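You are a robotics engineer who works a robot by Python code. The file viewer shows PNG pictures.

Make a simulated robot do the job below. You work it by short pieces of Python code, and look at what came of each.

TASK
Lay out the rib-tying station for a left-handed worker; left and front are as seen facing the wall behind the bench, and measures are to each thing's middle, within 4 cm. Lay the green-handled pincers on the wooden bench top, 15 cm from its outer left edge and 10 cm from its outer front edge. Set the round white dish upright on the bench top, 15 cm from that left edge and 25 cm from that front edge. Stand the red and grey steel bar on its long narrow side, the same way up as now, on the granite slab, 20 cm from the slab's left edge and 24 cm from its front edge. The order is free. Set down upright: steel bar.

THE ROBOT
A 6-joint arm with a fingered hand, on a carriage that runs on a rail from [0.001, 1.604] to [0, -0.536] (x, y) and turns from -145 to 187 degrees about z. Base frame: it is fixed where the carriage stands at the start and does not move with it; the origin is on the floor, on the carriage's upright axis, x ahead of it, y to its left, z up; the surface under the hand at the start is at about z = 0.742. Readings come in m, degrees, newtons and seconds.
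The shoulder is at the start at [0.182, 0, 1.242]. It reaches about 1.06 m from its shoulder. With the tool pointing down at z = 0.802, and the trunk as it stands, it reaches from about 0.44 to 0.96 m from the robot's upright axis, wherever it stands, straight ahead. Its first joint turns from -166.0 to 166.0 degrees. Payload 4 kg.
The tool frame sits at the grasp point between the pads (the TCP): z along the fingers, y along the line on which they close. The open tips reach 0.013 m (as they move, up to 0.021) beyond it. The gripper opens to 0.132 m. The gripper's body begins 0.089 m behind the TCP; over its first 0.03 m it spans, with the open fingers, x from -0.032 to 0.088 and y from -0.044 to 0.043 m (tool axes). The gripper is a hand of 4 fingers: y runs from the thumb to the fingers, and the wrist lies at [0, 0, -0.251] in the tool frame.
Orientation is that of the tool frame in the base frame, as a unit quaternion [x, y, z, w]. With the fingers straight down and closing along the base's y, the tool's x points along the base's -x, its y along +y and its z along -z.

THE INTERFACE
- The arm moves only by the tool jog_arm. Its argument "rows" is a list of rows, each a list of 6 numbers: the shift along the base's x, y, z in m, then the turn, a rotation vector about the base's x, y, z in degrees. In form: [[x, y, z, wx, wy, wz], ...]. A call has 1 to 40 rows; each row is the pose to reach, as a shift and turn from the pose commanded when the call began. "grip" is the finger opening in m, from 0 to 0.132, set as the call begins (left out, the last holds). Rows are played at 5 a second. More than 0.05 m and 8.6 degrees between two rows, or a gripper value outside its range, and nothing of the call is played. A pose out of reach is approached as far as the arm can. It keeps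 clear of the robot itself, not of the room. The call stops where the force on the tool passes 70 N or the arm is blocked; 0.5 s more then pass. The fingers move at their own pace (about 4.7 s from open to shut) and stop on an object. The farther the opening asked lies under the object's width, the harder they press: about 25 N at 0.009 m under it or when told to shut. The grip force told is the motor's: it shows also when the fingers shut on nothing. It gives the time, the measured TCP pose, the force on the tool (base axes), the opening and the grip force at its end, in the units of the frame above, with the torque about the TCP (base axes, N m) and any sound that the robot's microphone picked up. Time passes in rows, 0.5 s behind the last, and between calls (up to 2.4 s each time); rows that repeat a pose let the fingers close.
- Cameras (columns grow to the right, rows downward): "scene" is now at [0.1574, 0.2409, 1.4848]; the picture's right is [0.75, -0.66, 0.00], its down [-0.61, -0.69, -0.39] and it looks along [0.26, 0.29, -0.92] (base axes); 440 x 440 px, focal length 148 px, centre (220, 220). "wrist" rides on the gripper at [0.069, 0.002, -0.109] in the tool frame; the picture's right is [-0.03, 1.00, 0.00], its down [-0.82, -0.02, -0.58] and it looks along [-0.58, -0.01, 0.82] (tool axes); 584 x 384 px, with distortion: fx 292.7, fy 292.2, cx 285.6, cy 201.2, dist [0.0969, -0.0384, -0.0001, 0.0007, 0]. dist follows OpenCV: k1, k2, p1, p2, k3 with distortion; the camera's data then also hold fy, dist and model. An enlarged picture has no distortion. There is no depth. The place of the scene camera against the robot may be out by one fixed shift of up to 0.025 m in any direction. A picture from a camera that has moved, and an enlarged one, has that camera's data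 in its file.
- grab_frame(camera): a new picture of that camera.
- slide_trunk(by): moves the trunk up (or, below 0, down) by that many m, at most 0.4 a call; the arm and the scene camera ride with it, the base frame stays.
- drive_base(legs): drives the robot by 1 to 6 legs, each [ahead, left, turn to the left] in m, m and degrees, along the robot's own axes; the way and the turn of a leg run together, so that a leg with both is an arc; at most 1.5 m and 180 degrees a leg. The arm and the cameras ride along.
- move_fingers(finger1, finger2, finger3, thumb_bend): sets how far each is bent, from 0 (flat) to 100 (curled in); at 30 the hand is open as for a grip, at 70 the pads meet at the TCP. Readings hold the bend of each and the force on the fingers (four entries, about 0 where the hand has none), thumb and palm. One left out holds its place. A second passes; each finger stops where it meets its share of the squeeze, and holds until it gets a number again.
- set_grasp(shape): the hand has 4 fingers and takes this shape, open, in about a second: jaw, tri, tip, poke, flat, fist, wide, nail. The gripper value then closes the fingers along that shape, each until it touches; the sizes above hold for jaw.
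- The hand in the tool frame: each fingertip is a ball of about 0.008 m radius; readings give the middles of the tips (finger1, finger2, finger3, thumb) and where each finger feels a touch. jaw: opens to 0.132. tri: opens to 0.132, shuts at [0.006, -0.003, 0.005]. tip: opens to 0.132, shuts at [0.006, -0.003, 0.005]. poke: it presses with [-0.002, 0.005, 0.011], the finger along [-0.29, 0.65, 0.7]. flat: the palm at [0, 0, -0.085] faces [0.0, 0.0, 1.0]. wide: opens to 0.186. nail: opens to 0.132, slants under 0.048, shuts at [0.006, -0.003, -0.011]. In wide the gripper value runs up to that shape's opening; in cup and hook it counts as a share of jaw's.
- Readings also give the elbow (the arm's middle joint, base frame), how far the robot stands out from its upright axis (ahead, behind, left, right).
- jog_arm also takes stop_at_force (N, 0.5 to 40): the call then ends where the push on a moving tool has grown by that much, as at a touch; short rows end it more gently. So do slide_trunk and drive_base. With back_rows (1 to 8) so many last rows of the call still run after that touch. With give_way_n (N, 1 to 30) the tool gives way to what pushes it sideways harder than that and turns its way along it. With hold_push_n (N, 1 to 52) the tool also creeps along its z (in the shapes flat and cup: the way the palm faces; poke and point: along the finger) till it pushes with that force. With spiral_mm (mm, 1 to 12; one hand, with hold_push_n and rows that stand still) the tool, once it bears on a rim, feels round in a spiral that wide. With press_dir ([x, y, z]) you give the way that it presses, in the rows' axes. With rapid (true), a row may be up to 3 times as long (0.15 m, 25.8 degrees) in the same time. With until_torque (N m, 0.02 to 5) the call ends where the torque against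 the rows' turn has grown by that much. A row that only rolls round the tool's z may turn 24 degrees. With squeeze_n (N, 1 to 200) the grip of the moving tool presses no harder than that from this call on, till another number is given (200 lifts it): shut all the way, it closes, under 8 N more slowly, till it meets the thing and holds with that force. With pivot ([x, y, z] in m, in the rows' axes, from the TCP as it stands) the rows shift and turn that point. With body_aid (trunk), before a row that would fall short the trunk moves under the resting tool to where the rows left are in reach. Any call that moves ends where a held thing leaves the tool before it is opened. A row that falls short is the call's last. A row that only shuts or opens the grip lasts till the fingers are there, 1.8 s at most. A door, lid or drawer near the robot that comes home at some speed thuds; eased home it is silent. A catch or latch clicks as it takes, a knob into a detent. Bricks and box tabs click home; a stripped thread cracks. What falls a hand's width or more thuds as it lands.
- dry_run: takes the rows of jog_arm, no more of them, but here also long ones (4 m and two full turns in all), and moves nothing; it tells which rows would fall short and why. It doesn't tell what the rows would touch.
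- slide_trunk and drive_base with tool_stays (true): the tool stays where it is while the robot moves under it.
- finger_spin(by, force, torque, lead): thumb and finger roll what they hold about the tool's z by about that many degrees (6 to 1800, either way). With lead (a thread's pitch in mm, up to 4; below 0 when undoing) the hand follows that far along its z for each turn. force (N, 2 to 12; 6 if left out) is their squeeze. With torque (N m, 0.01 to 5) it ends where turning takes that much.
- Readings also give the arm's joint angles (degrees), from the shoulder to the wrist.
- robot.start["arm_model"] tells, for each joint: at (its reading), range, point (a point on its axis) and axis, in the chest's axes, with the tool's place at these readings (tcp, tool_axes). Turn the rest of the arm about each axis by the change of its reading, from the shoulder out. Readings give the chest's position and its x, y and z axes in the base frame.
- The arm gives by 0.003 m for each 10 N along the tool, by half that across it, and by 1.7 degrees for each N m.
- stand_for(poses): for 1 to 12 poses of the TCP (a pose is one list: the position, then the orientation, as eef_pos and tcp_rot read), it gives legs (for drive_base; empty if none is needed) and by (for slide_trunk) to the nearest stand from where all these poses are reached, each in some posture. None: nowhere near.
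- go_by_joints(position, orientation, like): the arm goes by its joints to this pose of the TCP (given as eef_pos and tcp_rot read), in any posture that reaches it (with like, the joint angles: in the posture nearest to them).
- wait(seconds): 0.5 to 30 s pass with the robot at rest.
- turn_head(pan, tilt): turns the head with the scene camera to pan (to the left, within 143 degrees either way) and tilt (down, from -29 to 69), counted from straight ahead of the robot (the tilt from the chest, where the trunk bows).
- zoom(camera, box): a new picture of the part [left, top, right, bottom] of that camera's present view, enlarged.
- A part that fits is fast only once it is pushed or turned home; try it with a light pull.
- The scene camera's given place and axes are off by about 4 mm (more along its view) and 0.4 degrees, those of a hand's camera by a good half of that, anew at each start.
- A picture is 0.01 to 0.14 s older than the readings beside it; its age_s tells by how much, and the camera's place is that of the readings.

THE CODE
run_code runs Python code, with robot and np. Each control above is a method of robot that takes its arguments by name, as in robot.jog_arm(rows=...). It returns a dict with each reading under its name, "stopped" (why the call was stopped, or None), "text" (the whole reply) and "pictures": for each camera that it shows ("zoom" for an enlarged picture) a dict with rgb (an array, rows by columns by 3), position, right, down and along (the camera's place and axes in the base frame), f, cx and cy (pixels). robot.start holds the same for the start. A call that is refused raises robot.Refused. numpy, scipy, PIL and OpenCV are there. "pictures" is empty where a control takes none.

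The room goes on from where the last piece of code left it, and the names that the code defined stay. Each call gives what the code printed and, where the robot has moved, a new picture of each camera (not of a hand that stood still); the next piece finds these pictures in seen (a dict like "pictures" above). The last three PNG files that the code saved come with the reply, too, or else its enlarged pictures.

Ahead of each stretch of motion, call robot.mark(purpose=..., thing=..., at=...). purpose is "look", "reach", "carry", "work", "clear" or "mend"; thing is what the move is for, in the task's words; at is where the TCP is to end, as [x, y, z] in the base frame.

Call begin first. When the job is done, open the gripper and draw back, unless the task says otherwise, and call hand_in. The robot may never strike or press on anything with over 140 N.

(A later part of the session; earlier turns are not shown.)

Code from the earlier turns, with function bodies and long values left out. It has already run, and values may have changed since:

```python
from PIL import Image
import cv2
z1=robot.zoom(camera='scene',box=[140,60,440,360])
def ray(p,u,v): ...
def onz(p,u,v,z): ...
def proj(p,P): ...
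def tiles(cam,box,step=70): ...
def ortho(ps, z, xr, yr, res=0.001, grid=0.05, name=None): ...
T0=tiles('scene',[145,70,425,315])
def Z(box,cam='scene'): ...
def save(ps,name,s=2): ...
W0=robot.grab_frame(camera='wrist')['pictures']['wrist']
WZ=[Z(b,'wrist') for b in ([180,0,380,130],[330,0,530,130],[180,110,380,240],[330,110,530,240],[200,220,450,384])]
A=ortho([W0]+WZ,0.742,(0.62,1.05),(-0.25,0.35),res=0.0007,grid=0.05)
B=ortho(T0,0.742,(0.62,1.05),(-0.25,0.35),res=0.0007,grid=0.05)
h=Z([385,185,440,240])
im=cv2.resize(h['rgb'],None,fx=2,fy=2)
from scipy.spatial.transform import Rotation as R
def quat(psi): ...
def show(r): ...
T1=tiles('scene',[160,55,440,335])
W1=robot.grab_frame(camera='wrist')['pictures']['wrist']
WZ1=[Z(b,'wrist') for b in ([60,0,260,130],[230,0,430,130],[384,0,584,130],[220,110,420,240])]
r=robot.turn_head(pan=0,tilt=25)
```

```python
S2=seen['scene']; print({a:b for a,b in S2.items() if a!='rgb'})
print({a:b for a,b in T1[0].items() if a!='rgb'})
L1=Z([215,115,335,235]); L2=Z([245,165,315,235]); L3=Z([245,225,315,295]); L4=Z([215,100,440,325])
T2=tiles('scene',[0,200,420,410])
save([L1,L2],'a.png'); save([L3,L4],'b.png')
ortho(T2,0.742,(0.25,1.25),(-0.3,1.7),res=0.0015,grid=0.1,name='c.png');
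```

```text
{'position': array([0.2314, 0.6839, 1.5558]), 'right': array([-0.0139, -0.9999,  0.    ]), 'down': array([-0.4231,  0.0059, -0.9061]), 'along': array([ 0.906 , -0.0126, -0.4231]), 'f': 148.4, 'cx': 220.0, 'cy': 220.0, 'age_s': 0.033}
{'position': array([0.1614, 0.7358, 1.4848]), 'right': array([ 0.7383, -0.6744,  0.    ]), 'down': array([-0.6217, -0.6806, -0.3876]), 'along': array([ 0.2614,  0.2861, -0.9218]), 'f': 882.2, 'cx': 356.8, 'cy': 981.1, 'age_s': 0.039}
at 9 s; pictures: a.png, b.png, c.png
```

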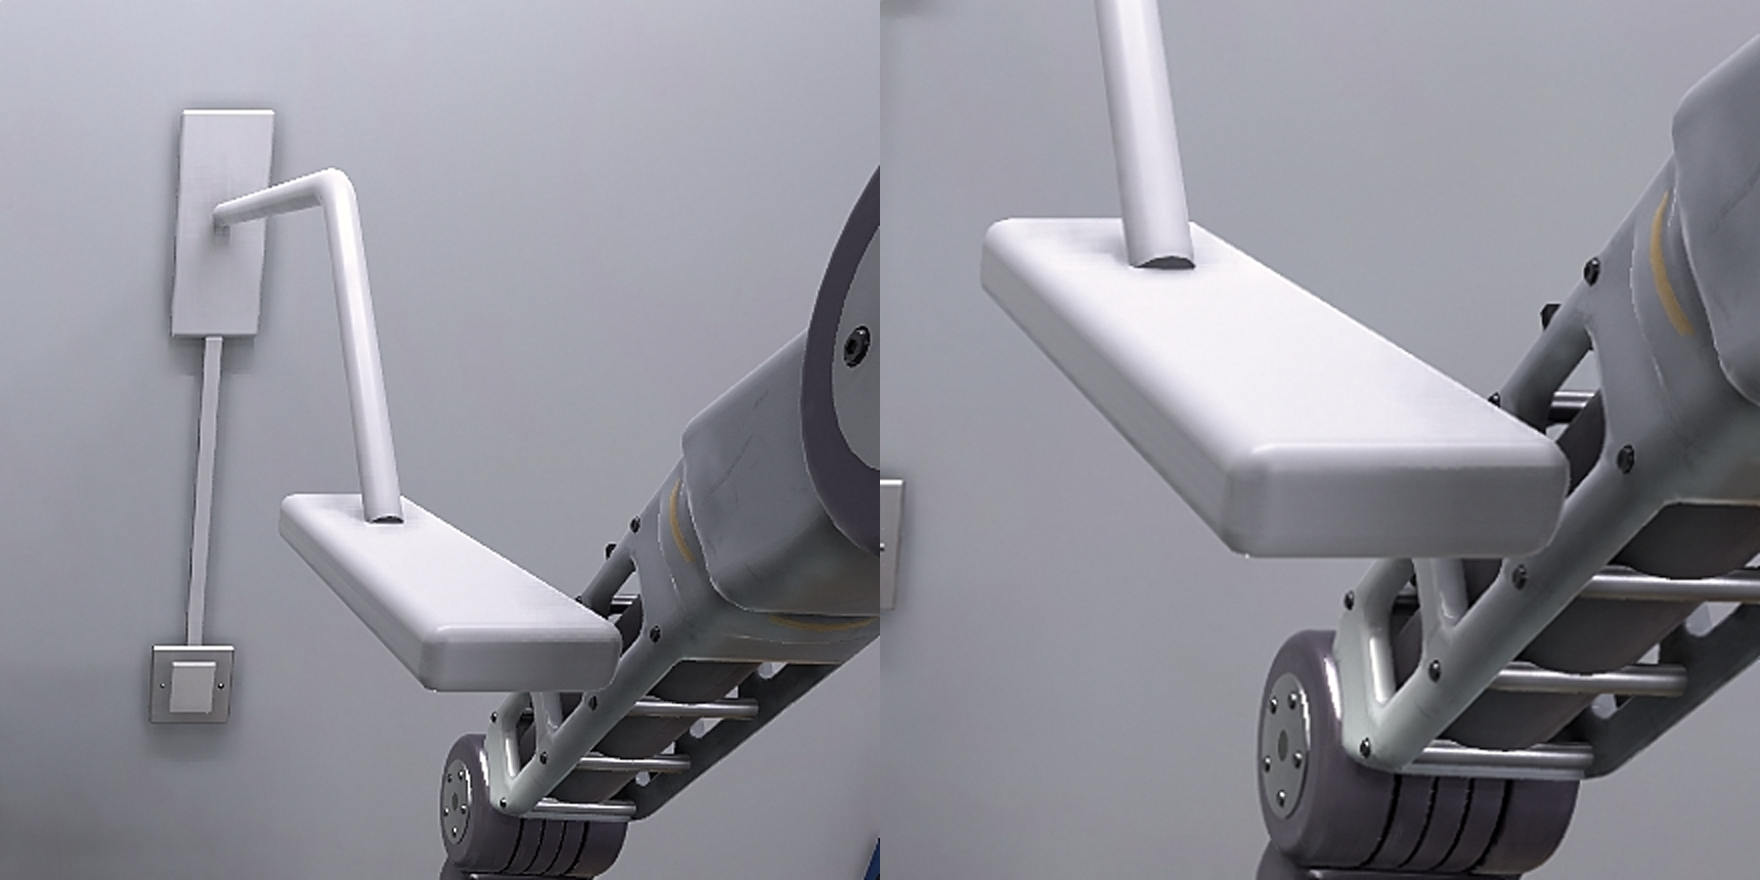

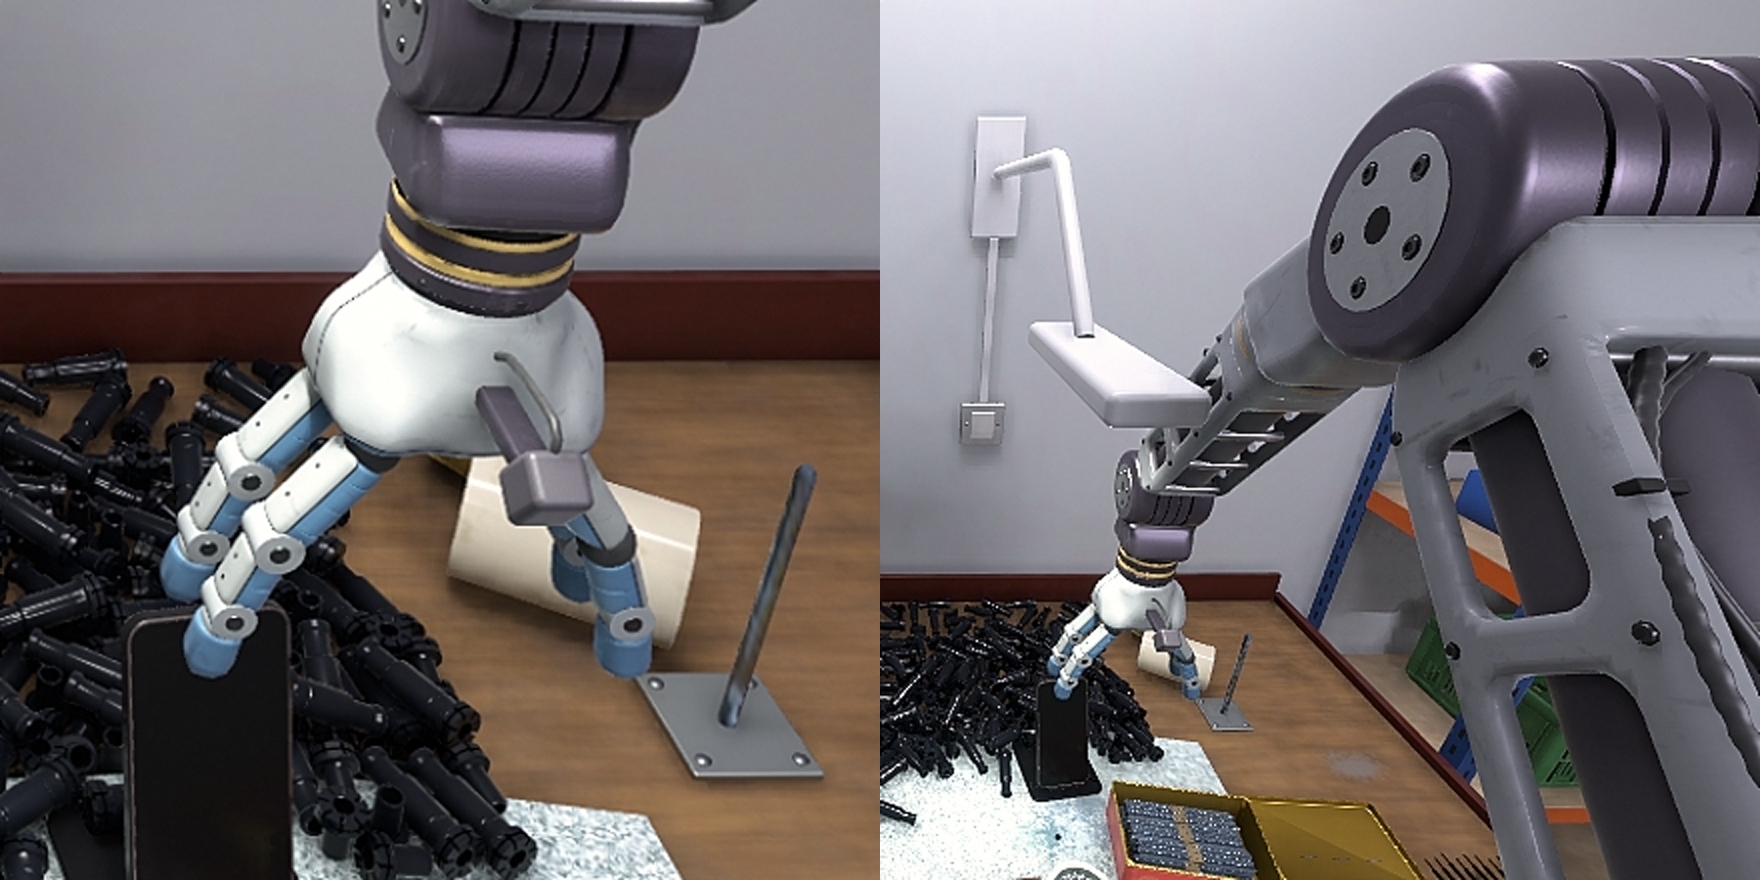

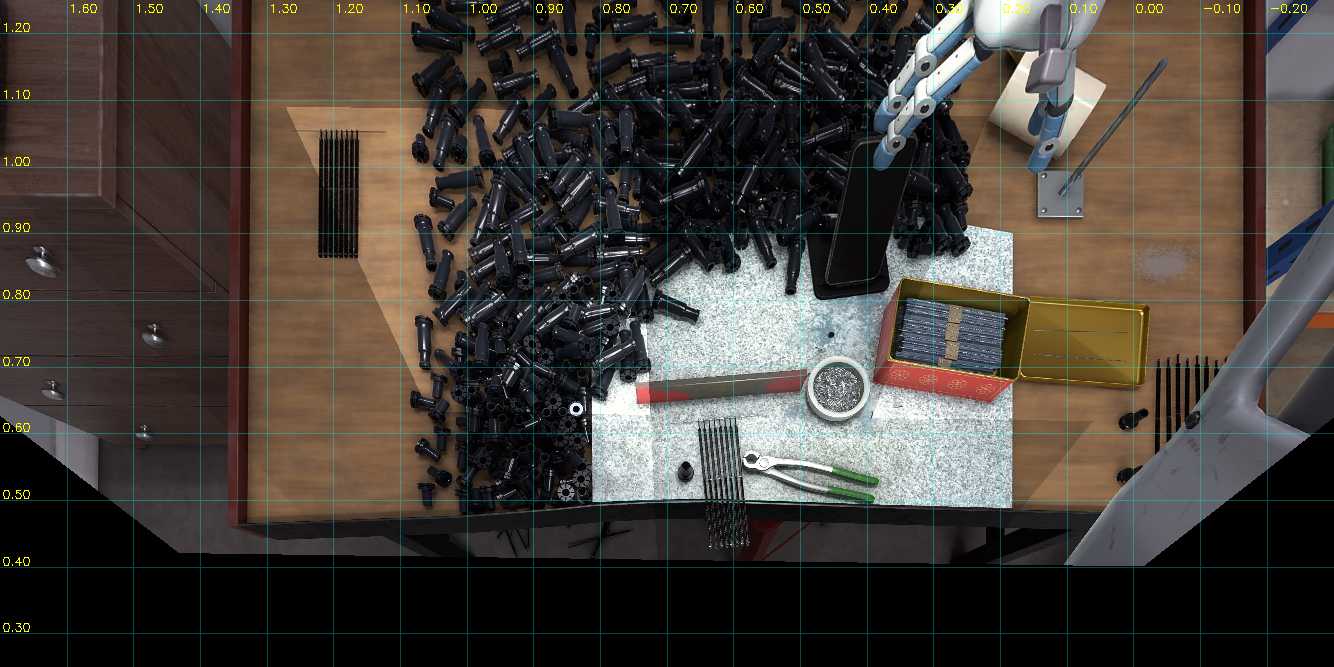

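```python
def tri(obs):
    A=np.zeros((3,3));b=np.zeros(3);rs=[]
    for p,u,v in obs:
        o,d=ray(p,u,v); d=d/np.linalg.norm(d); M=np.eye(3)-np.outer(d,d); A+=M;b+=M@o; rs.append((o,M))
    P=np.linalg.solve(A,b)
    return P.round(4),[round(float(np.linalg.norm(M@(P-o))),4) for o,M in rs]
SH=np.array([0.003,0.025,0.003])
def sh(p,s=None):
    q=dict(p); q['position']=np.array(p['position'])+(SH if s is None else s); return q
S0=robot.start['pictures']['scene']
sw=tri([(sh(S0),371,53),(sh(L1),191/2,686/2)]); print('switch',sw)
def ony(p,u,v,y):
    o,d=ray(p,u,v); return (o+d*(y-o[1])/d[1]).round(3)
yl=sw[0][1]
for dy in (-0.01,0,0.01):
  print('dy',dy)
  for n,(p,u,v) in dict(mount=(L1,220,212),bend=(L1,338,185),joint=(L2,1162-880,262),neartop=(L2,1400-880,447),nearbot=(L2,1390-880,556),fartop=(L2,1100-880,220)).items():
    print(n,ony(sh(p),u/2,v/2,yl+dy))
r=robot.grab_frame(camera='scene')
im=cv2.resize(L3['rgb'],None,fx=2,fy=2)
for t in robot.start['fingertips']:
    P=np.array([0.7554, 0.4363, 1.0442])+R.from_quat([0.006, 1.0, 0.0, -0.001]).apply(t)
    uv,zc=proj(sh(L3),P); print(P,uv,zc); cv2.circle(im,tuple(int(x) for x in uv*2),int(2*0.008*L3['f']/zc),(255,0,0),1)
Image.fromarray(im).save('b.png')
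A=ortho([W1]+WZ1,0.757,(0.62,1.0),(0.15,0.85),res=0.0008,grid=0.05)
B=ortho([sh(p) for p in T0],0.757,(0.62,1.0),(0.15,0.85),res=0.0008,grid=0.05)
C=ortho([sh(p) for p in T1],0.757,(0.62,1.0),(0.15,0.85),res=0.0008,grid=0.05)
D=ortho([sh(p) for p in T2],0.757,(0.62,1.0),(0.15,0.85),res=0.0008,grid=0.05)
Image.fromarray(np.vstack([np.hstack([A,B]),np.hstack([C,D])])).save('a.png')
```

```text
switch (array([1.313 , 0.5298, 1.1561]), [0.0038, 0.0038])
dy -0.01
mount [1.385 0.52  1.602]
bend [0.964 0.52  1.6  ]
joint [0.801 0.52  1.437]
neartop [0.627 0.52  1.434]
nearbot [0.621 0.52  1.41 ]
fartop [0.869 0.52  1.437]
dy 0
mount [1.324 0.53  1.599]
bend [0.925 0.53  1.598]
joint [0.771 0.53  1.444]
neartop [0.606 0.53  1.44 ]
nearbot [0.601 0.53  1.418]
fartop [0.836 0.53  1.443]
dy 0.01
mount [1.263 0.54  1.597]
bend [0.887 0.54  1.596]
joint [0.741 0.54  1.45 ]
neartop [0.585 0.54  1.447]
nearbot [0.58  0.54  1.426]
fartop [0.802 0.54  1.45 ]
[0.73796872 0.50951439 1.03993573] [107.39459051 320.45994698] 0.6782769929955891
[0.77397466 0.50998235 1.03876373] [ 93.81423769 285.50725348] 0.7113883501727835
[0.77230152 0.36209179 1.0395653 ] [287.69834316 284.33551908] 0.7113967591818302
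[0.73720091 0.36231299 1.0392355 ] [308.78459907 319.83123147] 0.6797323642059243
at 9 s; pictures: b.png, a.png
```

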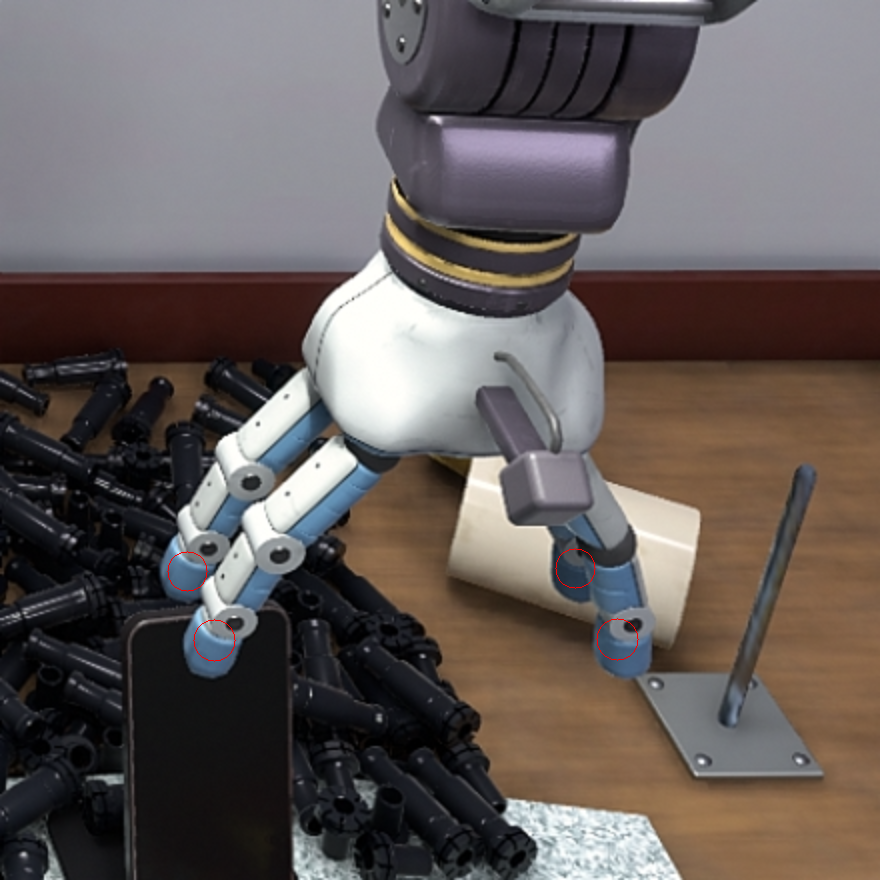

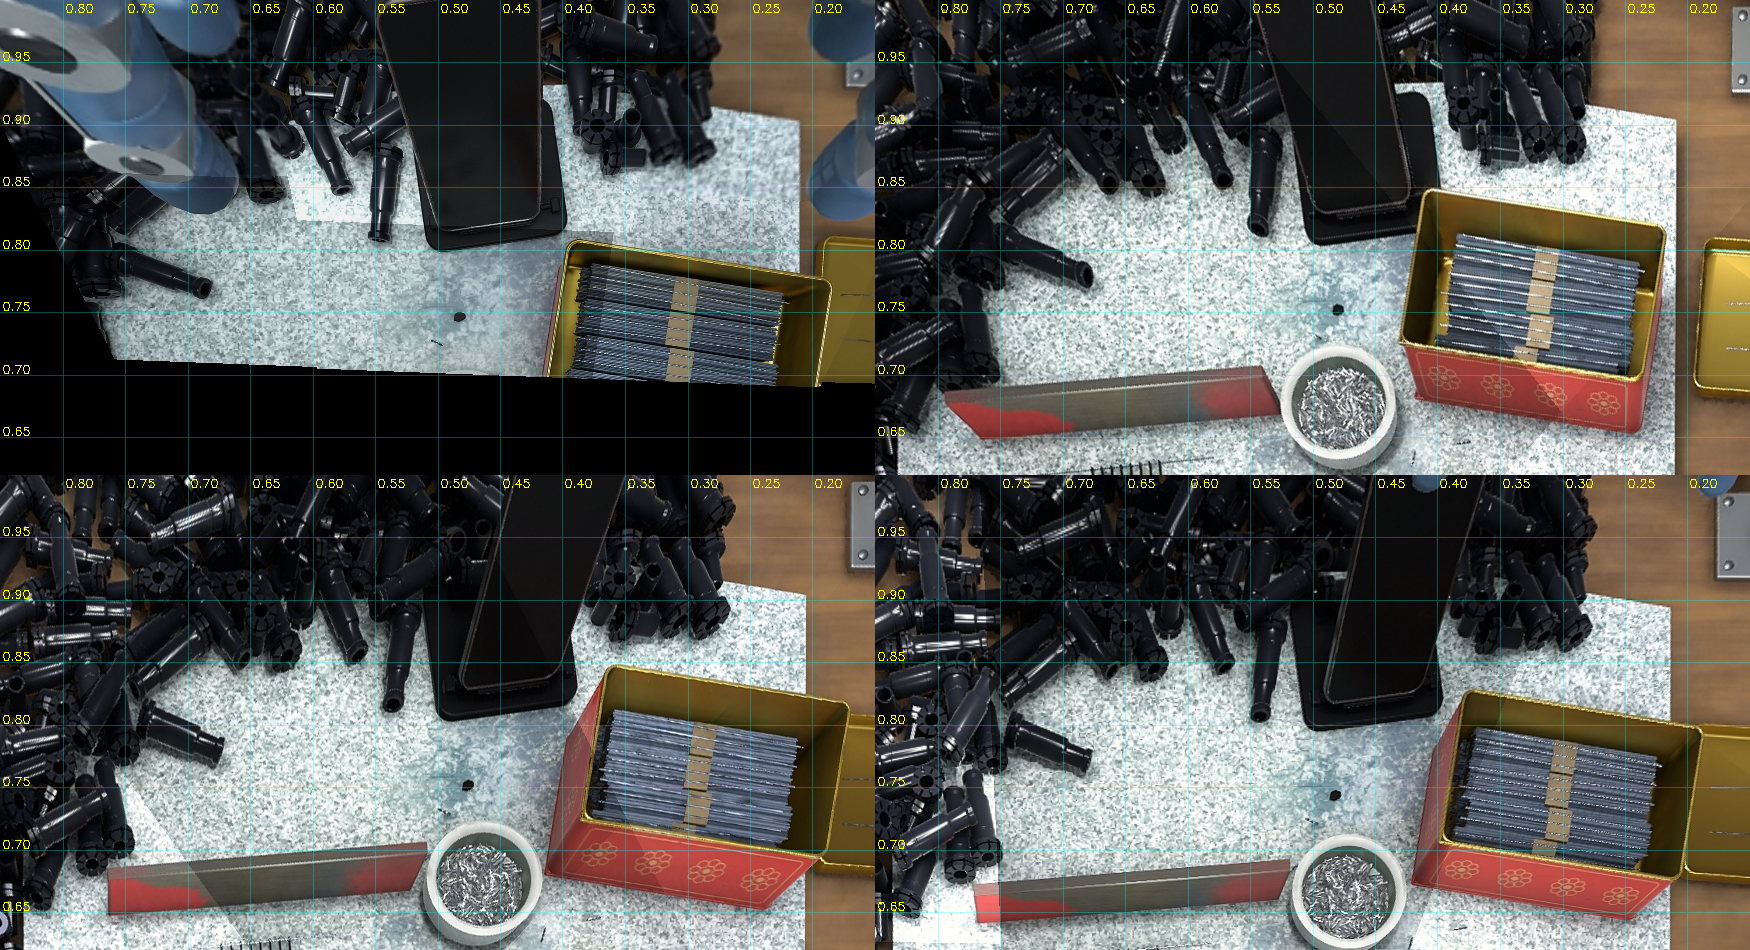

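```python
def armpts(tcp,sy,sz):
    s=np.array([0.182,sy,sz]); w=np.array(tcp)+[0,0,0.251]
    h=w-s; r_=np.hypot(h[0],h[1]); u=np.array([h[0],h[1],0])/r_; d=np.linalg.norm(h)
    c=(0.426**2+d*d-0.378**2)/(2*0.426*d)
    if c>1: return None
    a=np.arccos(c)+np.arctan2(h[2],r_); e=s+0.426*(np.cos(a)*u+np.sin(a)*np.array([0,0,1]))
    return s,e,w
def clear(tcp,sy,sz):
    q=armpts(tcp,sy,sz)
    if q is None: return None
    s,e,w=q; lo=np.array([0.585,0.485,1.41]); hi=np.array([0.86,0.575,1.46])
    P=np.vstack([np.linspace(s,e,20),np.linspace(e,w,20)])
    return round(float(np.linalg.norm(P-np.clip(P,lo,hi),axis=1).min()),3)
for by in (0,-0.15,-0.2,-0.25,-0.3):
    sz=1.242+by
    print(by,[clear(t,sy,sz) for t,sy in (([0.54,0.56,0.9],0.5),([0.54,0.53,0.78],0.5),([0.65,0.47,0.92],0.85),([0.65,0.47,0.78],0.85),([0.73,0.62,0.92],0.85),([0.72,1.21,0.9],0.85))])
SH=np.array([0.003,0.027,0.004])
G=[[sh(p) for p in T] for T in (T0,T1,T2)]
for i,n in enumerate('abc'):
    ortho(G[i],0.757,(0.46,0.76),(0.38,0.84),res=0.0004,grid=0.05,name=n+'.png')
```

```text
0 [0.076, 0.012, 0.073, 0.101, 0.113, 0.459]
-0.15 [0.166, 0.112, 0.129, 0.16, 0.154, 0.472]
-0.2 [0.194, 0.158, 0.151, 0.187, 0.173, 0.476]
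-0.25 [0.219, 0.205, 0.173, 0.215, 0.192, 0.481]
-0.3 [0.238, 0.251, 0.194, 0.245, 0.211, 0.488]
at 9 s; pictures: a.png, b.png, c.png
```

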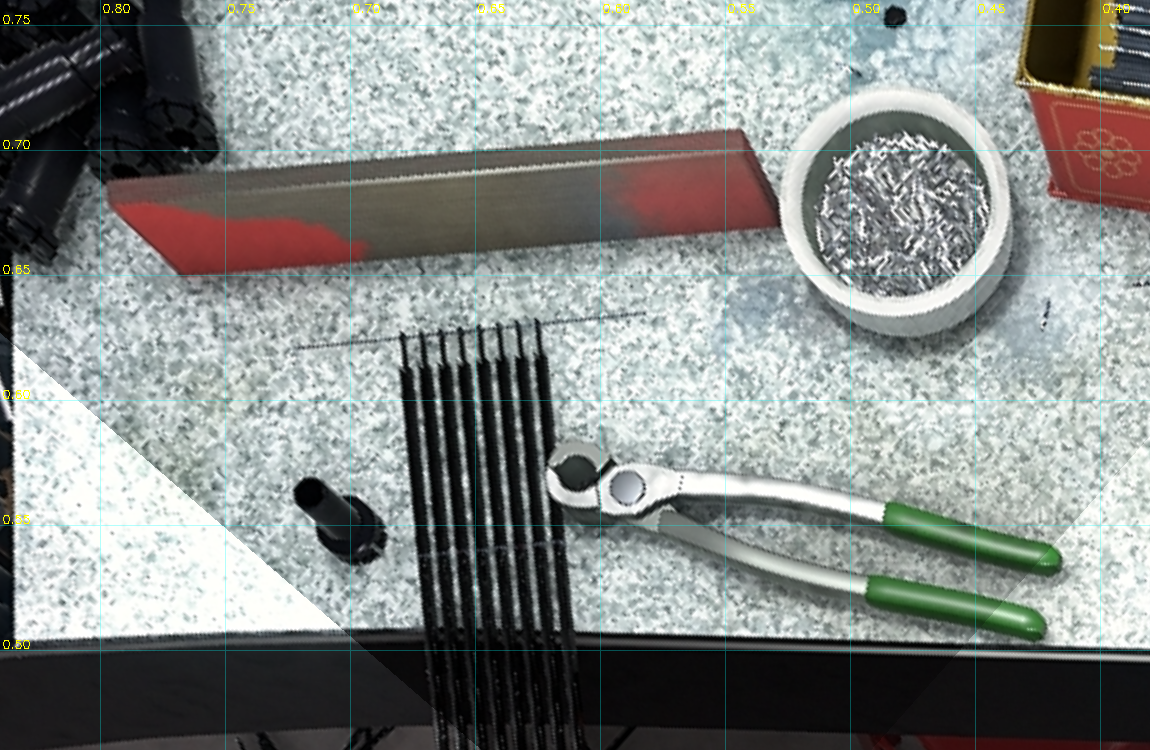

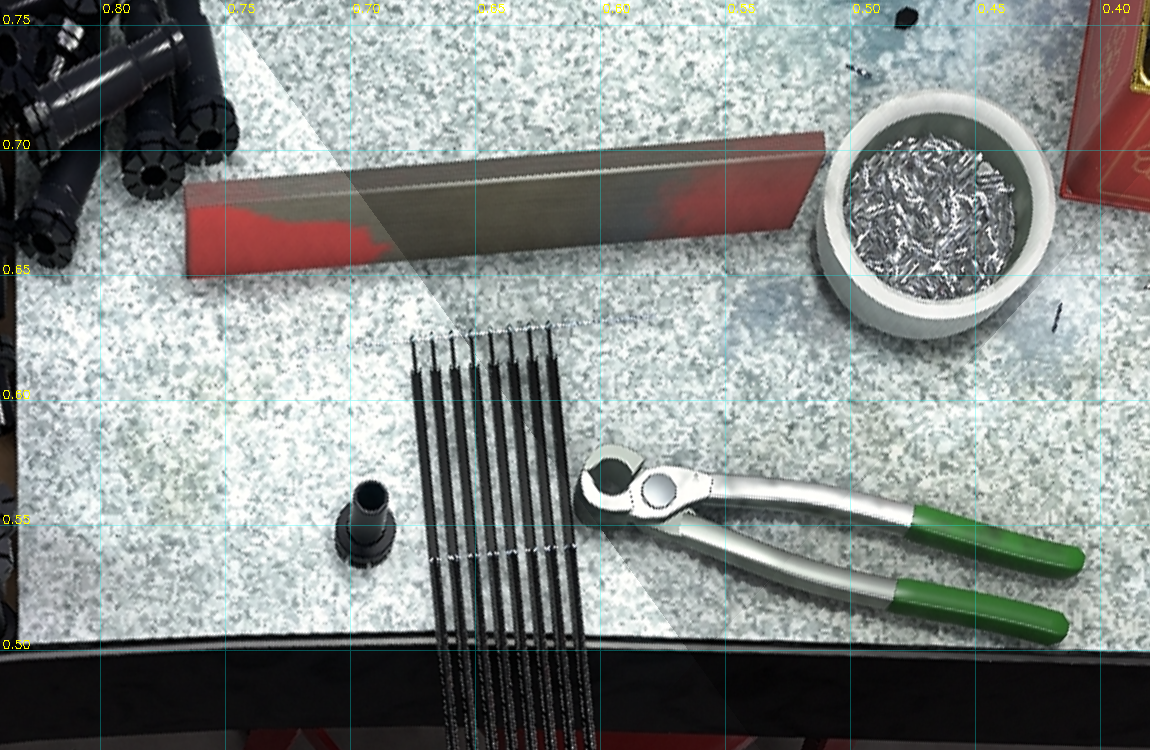

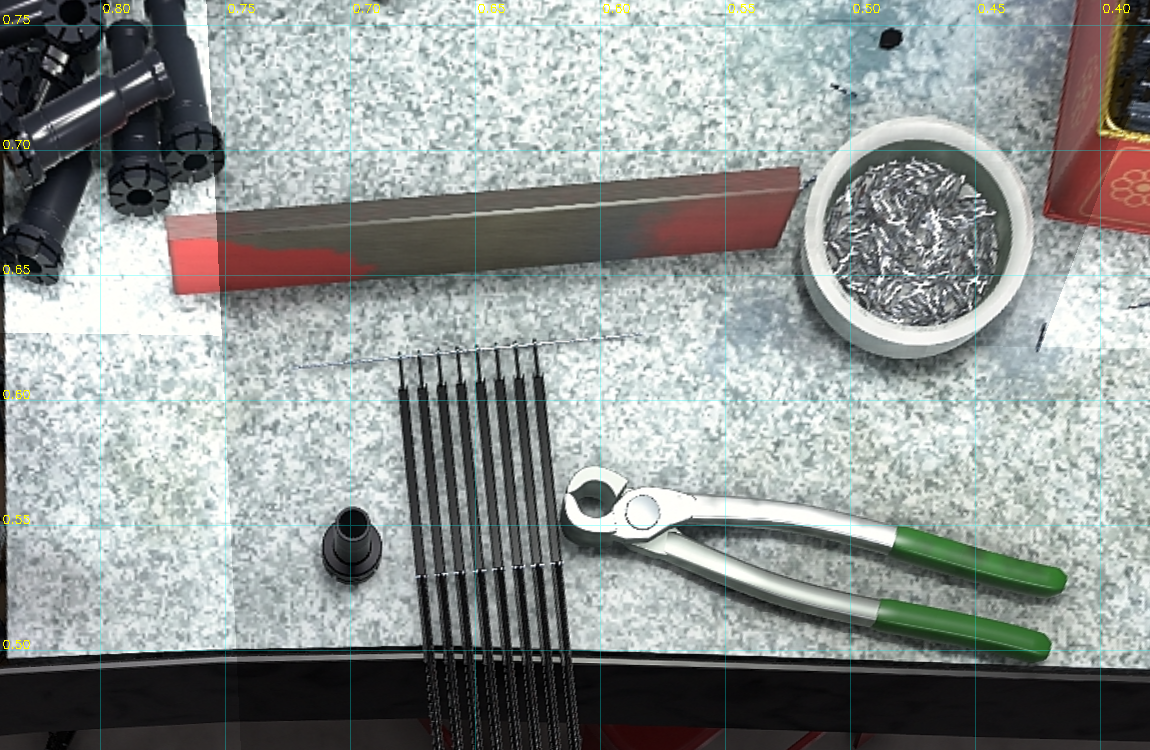

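```python
from scipy.interpolate import PchipInterpolator
from scipy.ndimage import gaussian_filter1d
def path(p0,R0,wps,psi,v=0.035,w=7.5,rot_span=(0,1),round_=0.02,hold=0):
    """smooth rows through the waypoints, ending at yaw psi (tool down)"""
    P=np.array([p0]+list(wps),float); seg=np.linalg.norm(np.diff(P,axis=0),axis=1); S=np.r_[0,np.cumsum(seg)]; L=max(S[-1],1e-6)
    s=np.linspace(0,L,400); Q=np.stack([np.interp(s,S,P[:,i]) for i in range(3)],1)
    if len(wps)>1:
        pad=np.vstack([2*Q[0]-Q[:0:-1],Q,2*Q[-1]-Q[-2::-1]]); Q=gaussian_filter1d(pad,round_/L*400,axis=0)[399:799]
    R1=psi if isinstance(psi,R) else R.from_quat(quat(psi))
    rv=(R1*R0.inv()).as_rotvec(degrees=True)
    n=int(np.ceil(1.35*max(L/v,np.linalg.norm(rv)/w/(rot_span[1]-rot_span[0]),2)))
    t=(np.arange(n)+0.5)/n; vel=np.minimum(1,np.minimum(t,1-t)/0.25); f=np.cumsum(vel)/vel.sum()
    rows=[]
    for a in f:
        q=[np.interp(a,np.linspace(0,1,400),Q[:,i]) for i in range(3)]
        b=np.clip((a-rot_span[0])/(rot_span[1]-rot_span[0]),0,1)
        rows.append([float(x) for x in np.r_[np.array(q)-P[0],rv*b]])
    return rows+[rows[-1]]*hold,R1
CMD={'p':np.array([0.7554,0.4363,1.0442]),'R':R.from_quat([0.006,1,0,-0.001])}
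def sync(r): CMD['p']=np.array(r['eef_pos']); CMD['R']=R.from_quat(r['tcp_rot'])
def go(wps,psi,v=0.035,w=7.5,rot_span=(0,1),round_=0.02,hold=0,dry=False,**kw):
    rows,R1=path(CMD['p'],CMD['R'],wps,psi,v,w,rot_span,round_,hold)
    if dry: print(len(rows),robot.dry_run(rows=rows)['text']); return
    r=robot.jog_arm(rows=rows,**kw)
    if r['stopped'] or 'hold_push_n' in kw: sync(r)
    else: CMD['p']=np.array(wps[-1],float); CMD['R']=R1
    return r
robot.mark(purpose='reach',thing='green-handled pincers',at=[0.541,0.523,0.782])
r=robot.slide_trunk(by=-0.25,tool_stays=True); show(r); print(r['elbow'],r['chest position']); sync(r)
if not r['stopped']:
    go([[0.552,0.565,0.90]],-103.5,dry=True)
    r=go([[0.552,0.565,0.90]],-103.5,grip=0.068); show(r); print(r['elbow'])
```

```text
stopped None
time 13.1
eef_pos [0.7554, 0.4364, 1.0446]
tcp_rot [0.006, 1.0, 0.0, -0.001]
force [0.2, 0.0, 0.0]
moment [0.01, 0.02, 0.03]
grip_width 0.1316
grip_force 0.1
bend [30.0, 30.0, 30.0, 30.0]
finger forces [0.0, 0.1, 0.0, 0.1, 0.0, 0.0]
fingertips [[0.0183, 0.073, 0.0043], [-0.0177, 0.0739, 0.0054], [-0.0178, -0.074, 0.0046], [0.0173, -0.0742, 0.005]]
joint angles [6.4, 6.3, 0.0, 107.1, 0.0, 66.5, -96.4]
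robot x, y, heading [0.004, 0.4991, -0.8]
stops so far 1
[0.399, 0.4811, 1.408] [0.3112, 0.4923, 0.9928]
19 would fall short: row 17, 18, 19 (row 17: joint 3 at its end (1 is at the shoulder); short by 0.005 m and 1.0 degrees; the last pose is in reach with the trunk moved by -0.05 m; with body_aid the robot looks for a place from which the rows are in reach)
fingertips at the last pose, as now bent (base frame): [[0.629, 0.565, 0.895], [0.62, 0.53, 0.895], [0.476, 0.565, 0.895], [0.485, 0.6, 0.895]]
stopped None
time 16.9
eef_pos [0.5632, 0.5604, 0.9067]
tcp_rot [0.76, 0.65, -0.004, 0.002]
force [-0.2, 0.0, 0.3]
moment [-0.01, 0.01, 0.03]
grip_width 0.0676
grip_force 0.2
bend [49.0, 49.0, 49.0, 49.0]
finger forces [0.1, 0.0, 0.1, 0.0, 0.0, 0.0]
fingertips [[0.0175, 0.042, 0.0051], [-0.0182, 0.0417, 0.005], [-0.0175, -0.0417, 0.0048], [0.0176, -0.0424, 0.005]]
joint angles [-16.1, -7.3, 0.0, 146.8, -0.5, 40.6, 24.6]
robot x, y, heading [0.0039, 0.4991, -0.8]
out of reach, approached as far as the arm can row 17 (row 17: joint 3 at its end (1 is at the shoulder); short by 0.005 m and 1.0 degrees)
joints allow a turn about the tool's z of [140.0, -190.0]
stops so far 1
[0.3003, 0.4879, 1.4198]
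at 17 s; pictures: scene, wrist
```

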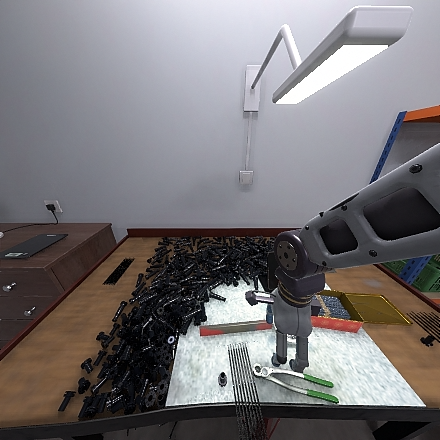

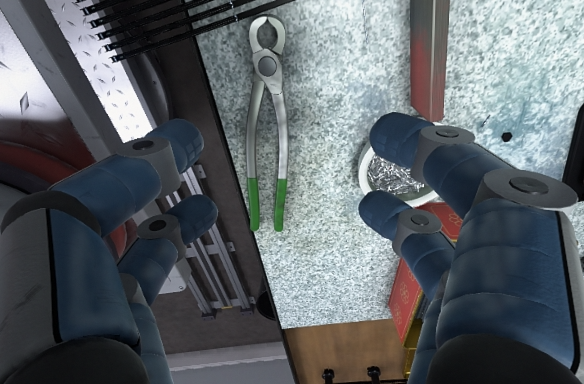

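```python
sync(r); print(r['text'])
W2=seen['wrist']; S3=seen['scene']
print({a:b for a,b in W2.items() if a!='rgb'});print({a:b for a,b in S3.items() if a!='rgb'})
WZ2=[Z(b,'wrist') for b in ([170,0,370,131],[170,110,370,241],[340,0,540,131],[340,110,540,241])]
PZ=Z([0,0,300,197],'wrist')
T3=tiles('scene',[0,230,420,440])
save([PZ],'a.png')
ortho([W2]+WZ2,0.772,(0.40,0.76),(0.36,0.68),res=0.0004,grid=0.02,name='b.png')
ortho([sh(p) for p in T3],0.742,(0.35,1.05),(0.2,1.6),res=0.001,grid=0.05,name='c.png');
```

```text
time: 16.9
eef_pos: [0.5632, 0.5604, 0.9067]
tcp_rot: [0.76, 0.65, -0.004, 0.002]
force: [-0.2, 0.0, 0.3]
moment: [-0.01, 0.01, 0.03]
grip_width: 0.0676
grip_force: 0.2
shape: jaw
bend: [49.0, 49.0, 49.0, 49.0]
finger forces: [0.1, 0.0, 0.1, 0.0, 0.0, 0.0]
fingertips: [[0.0175, 0.042, 0.0051], [-0.0182, 0.0417, 0.005], [-0.0175, -0.0417, 0.0048], [0.0176, -0.0424, 0.005]]
joint angles: [-16.1, -7.3, 0.0, 146.8, -0.5, 40.6, 24.6]
elbow: [0.3003, 0.4879, 1.4198]
out of reach, approached as far as the arm can: row 17 (row 17: joint 3 at its end (1 is at the shoulder); short by 0.005 m and 1.0 degrees)
joints allow a turn about the tool's z of: [140.0, -190.0]
trunk travel left (down, up): [-0.307, 0.322]
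robot x, y, heading: [0.0039, 0.4991, -0.8]
stands out: [0.635, 0.3, 1.339, 1.265]
chest position: [0.3109, 0.4923, 0.9933]
chest axes: [[0.9999, -0.0138, 0.0], [0.0138, 0.9999, 0.0], [0.0, 0.0, 1.0]]
head pan, tilt: [0.0, 25.0]
stops so far: 1
{'position': array([0.5764, 0.6271, 1.0164]), 'right': array([ 0.9837, -0.1797,  0.0016]), 'down': array([-0.147 , -0.7994,  0.5824]), 'along': array([-0.1034, -0.5732, -0.8128]), 'f': 292.7, 'cx': 285.6, 'cy': 201.2, 'fy': 292.2, 'dist': array([ 0.0969, -0.0384, -0.0001,  0.0007,  0.    ]), 'model': 'radial', 'age_s': 0.037}
{'position': array([0.3602, 0.6821, 1.3059]), 'right': array([-0.0141, -0.9999,  0.    ]), 'down': array([-0.423 ,  0.0059, -0.9061]), 'along': array([ 0.906 , -0.0127, -0.423 ]), 'f': 148.4, 'cx': 220.0, 'cy': 220.0, 'age_s': 0.021}
at 17 s; pictures: a.png, b.png, c.png
```

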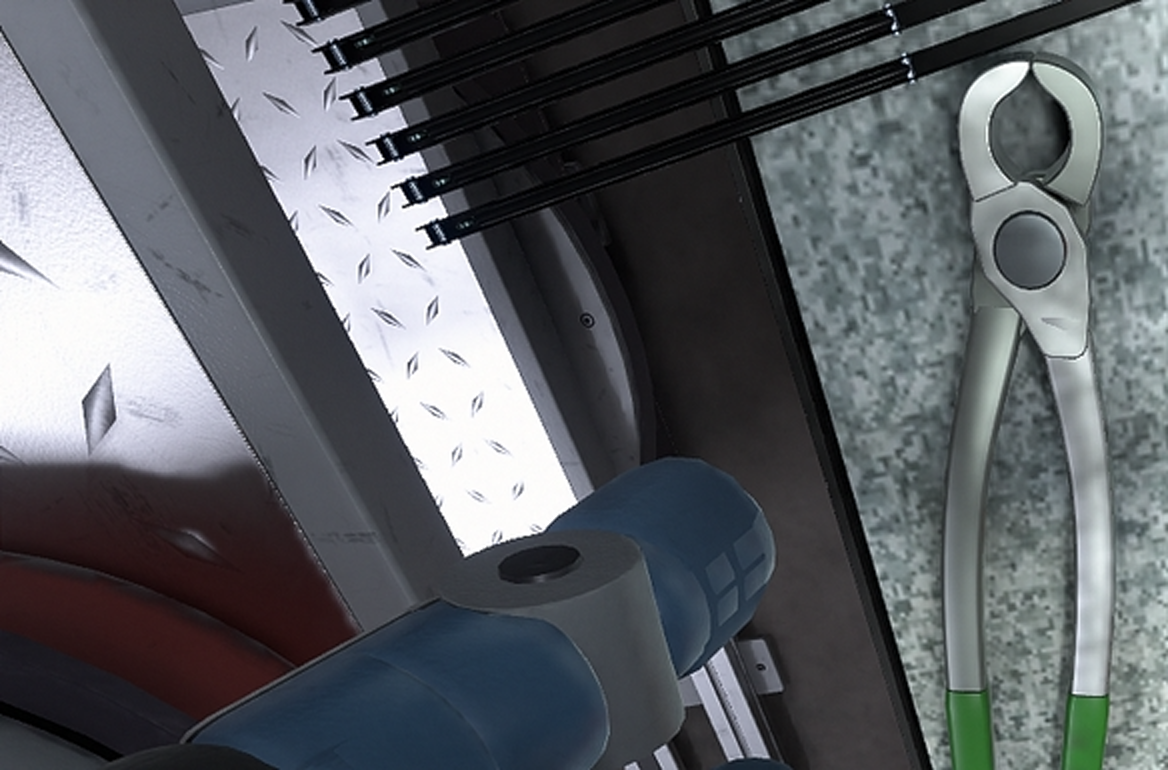

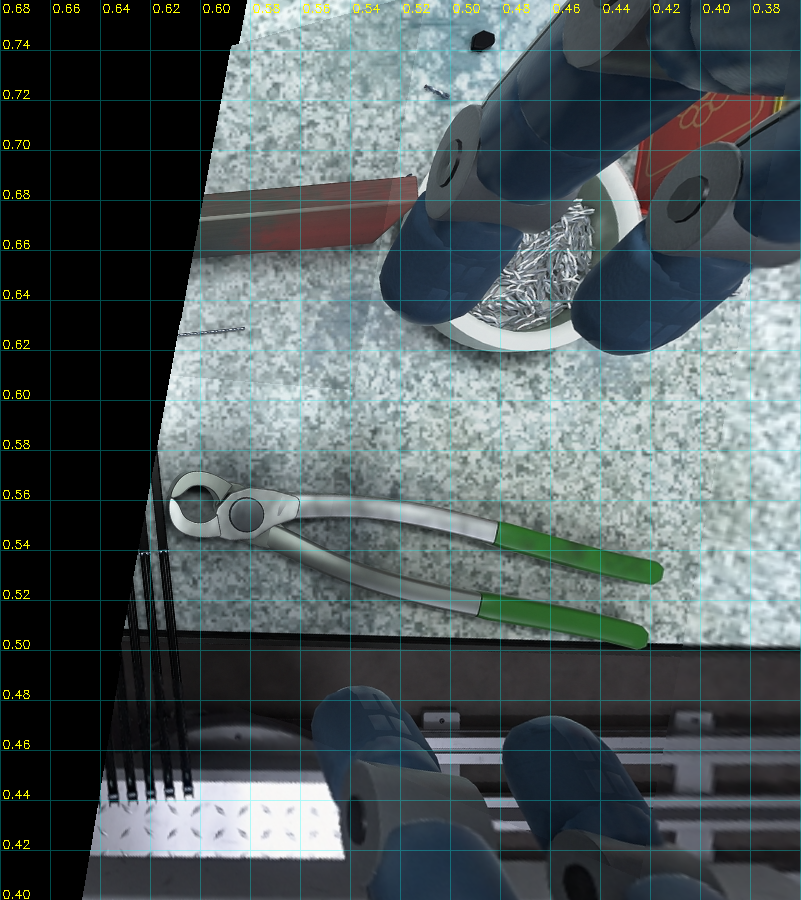

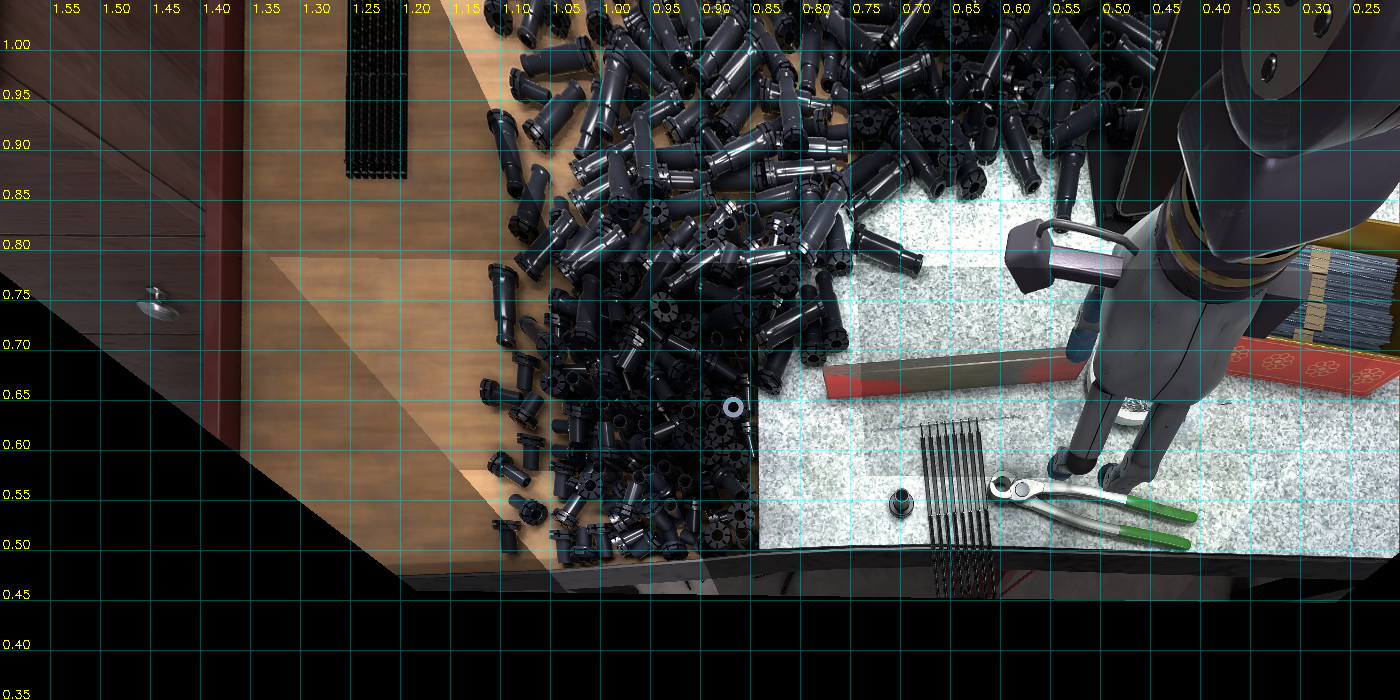

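```python
z1p=sh(z1['pictures']['zoom'])
def rel(p,u,v,c,hd):
    o,d=ray(p,u,v); Rm=R.from_euler('z',-hd,degrees=True); return Rm.apply(o-np.array(c)),Rm.apply(d)
def xz(a,b):
    (o1,d1),(o2,d2)=a,b
    t=np.linalg.solve(np.array([[d1[0],-d2[0]],[d1[2],-d2[2]]]),(o2-o1)[[0,2]]); return (o1+t[0]*d1).round(3),(o2+t[1]*d2).round(3)
c0=[0.1813,0.0008,1.2425]; c1=r['chest position']
print(xz(rel(z1p,240,353,c0,0),rel(PZ,410/2,600/2,c1,-0.8)))
print(xz(rel(z1p,184,303,c0,0),rel(PZ,95/2,0,c1,-0.8)))
for u,v in ((175,0),(465,555)):
    o,d=rel(PZ,u/2,v/2,c1,-0.8); print([(o+d*(x-o[0])/d[0]).round(3) for x in (0.09,0.1,0.11)])
ortho(G[0],1.05,(0.05,0.4),(-0.2,0.4),res=0.0006,grid=0.05,name='a.png')
print(robot.stand_for(poses=[[0.54,0.525,0.775]+quat(-102.5),[0.54,0.525,0.9]+quat(-102.5),[0.57,1.22,0.76]+quat(-115),[0.72,1.22,0.76]+quat(-90),[0.655,0.475,0.78]+quat(-90),[0.655,0.645,0.79]+quat(-85),[0.735,0.62,0.79]+quat(-90)])['text'])
```

```text
(array([ 0.112,  0.091, -0.188]), array([ 0.112,  0.057, -0.188]))
(array([ 0.105,  0.211, -0.202]), array([ 0.105,  0.157, -0.202]))
[array([ 0.09 ,  0.158, -0.245]), array([ 0.1  ,  0.157, -0.229]), array([ 0.11 ,  0.156, -0.214])]
[array([ 0.09 ,  0.043, -0.245]), array([ 0.1  ,  0.049, -0.23 ]), array([ 0.11 ,  0.054, -0.214])]
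legs: [[-0.0035, 0.2377, 0.0]]
by: 0.0
at 17 s; pictures: scene, wrist, a.png
```

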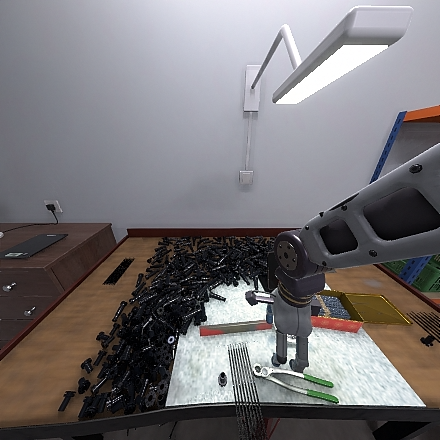

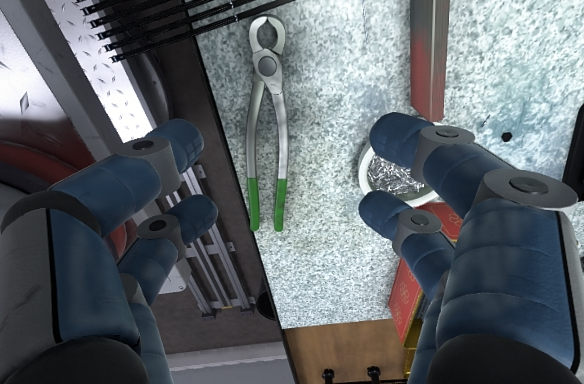

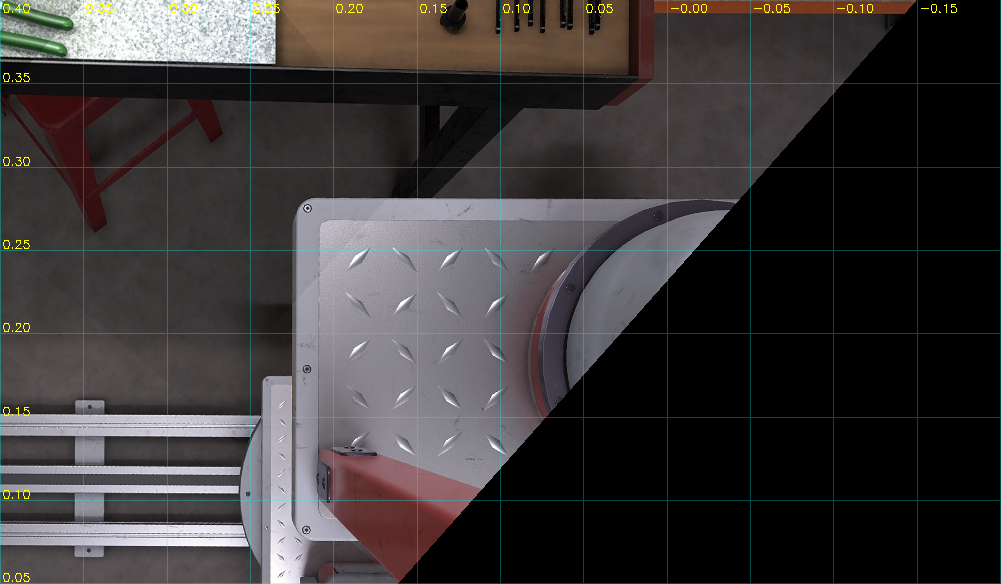

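```python
robot.mark(purpose='reach',thing='green-handled pincers',at=[0.541,0.527,0.776])
r=robot.drive_base(legs=[[-0.006,0.44,0]],tool_stays=True); show(r); print(r['elbow'],r['chest position']); sync(r)
```

```text
stopped None
time 17.9
eef_pos [0.5627, 0.5606, 0.9073]
tcp_rot [0.761, 0.649, -0.004, 0.001]
force [-0.8, -1.7, -0.4]
moment [-0.03, -0.02, -0.01]
grip_width 0.0676
grip_force 0.0
bend [49.0, 49.0, 49.0, 49.0]
finger forces [0.0, 0.0, 0.0, 0.1, 0.0, 0.0]
fingertips [[0.0175, 0.042, 0.0051], [-0.0182, 0.0417, 0.005], [-0.0175, -0.0417, 0.0048], [0.0176, -0.0424, 0.005]]
joint angles [-13.9, -7.4, 0.0, 146.8, -0.2, 40.9, 22.4]
robot x, y, heading [0.0015, 0.5058, -0.8]
stops so far 1
cut short leg 1
[0.2977, 0.4978, 1.4218] [0.3105, 0.5008, 0.993]
at 18 s; pictures: scene, wrist
```

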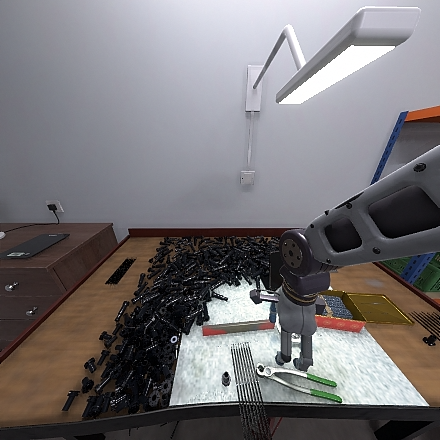

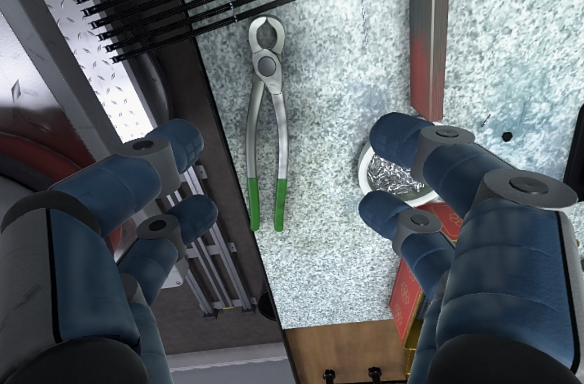

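```python
print(r['text'][-400:])
robot.mark(purpose='reach',thing='green-handled pincers',at=[0.541,0.527,0.776])
rows,_=path(CMD['p'],CMD['R'],[[0.585,0.54,0.907]],-102)
t=robot.dry_run(rows=rows)['text']; print(t)
if 'fall short: row' not in t:
    r=go([[0.585,0.54,0.907]],-102); print(r['eef_pos'],r['joint angles'])
    r=robot.drive_base(legs=[[-0.006,0.43,0]],tool_stays=True); show(r); print(r['elbow'],r['chest position']); sync(r)
```

```text
05]]
joint angles: [-13.9, -7.4, 0.0, 146.8, -0.2, 40.9, 22.4]
elbow: [0.2977, 0.4978, 1.4218]
trunk travel left (down, up): [-0.307, 0.321]
robot x, y, heading: [0.0015, 0.5058, -0.8]
stands out: [0.637, 0.3, 1.33, 1.273]
chest position: [0.3105, 0.5008, 0.993]
chest axes: [[0.9999, -0.0138, 0.0], [0.0138, 0.9999, 0.0], [0.0, 0.0, 1.0]]
head pan, tilt: [0.0, 25.0]
stops so far: 1
cut short: leg 1
every row is in reach
fingertips at the last pose, as now bent (base frame): [[0.631, 0.548, 0.902], [0.623, 0.513, 0.902], [0.541, 0.53, 0.902], [0.548, 0.565, 0.902]]
[0.5858, 0.5401, 0.9075] [-8.5, -5.0, 0.0, 144.5, -0.1, 40.3, 19.7]
stopped None
time 27.9
eef_pos [0.5838, 0.533, 0.9074]
tcp_rot [0.778, 0.628, 0.001, 0.001]
force [-0.6, -0.1, 0.8]
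moment [-0.04, -0.01, -0.01]
grip_width 0.0676
grip_force 0.0
bend [49.0, 49.0, 49.0, 49.0]
finger forces [0.0, 0.0, 0.0, 0.0, 0.0, 0.0]
fingertips [[0.0175, 0.042, 0.0051], [-0.0182, 0.0417, 0.005], [-0.0175, -0.0417, 0.0048], [0.0176, -0.0424, 0.005]]
joint angles [54.2, 18.6, 0.0, 113.6, 0.2, 47.7, -43.2]
robot x, y, heading [-0.0016, 0.9335, -0.7]
stops so far 1
[0.4114, 0.7859, 1.3812] [0.3115, 0.9253, 0.992]
at 28 s; pictures: scene, wrist
```

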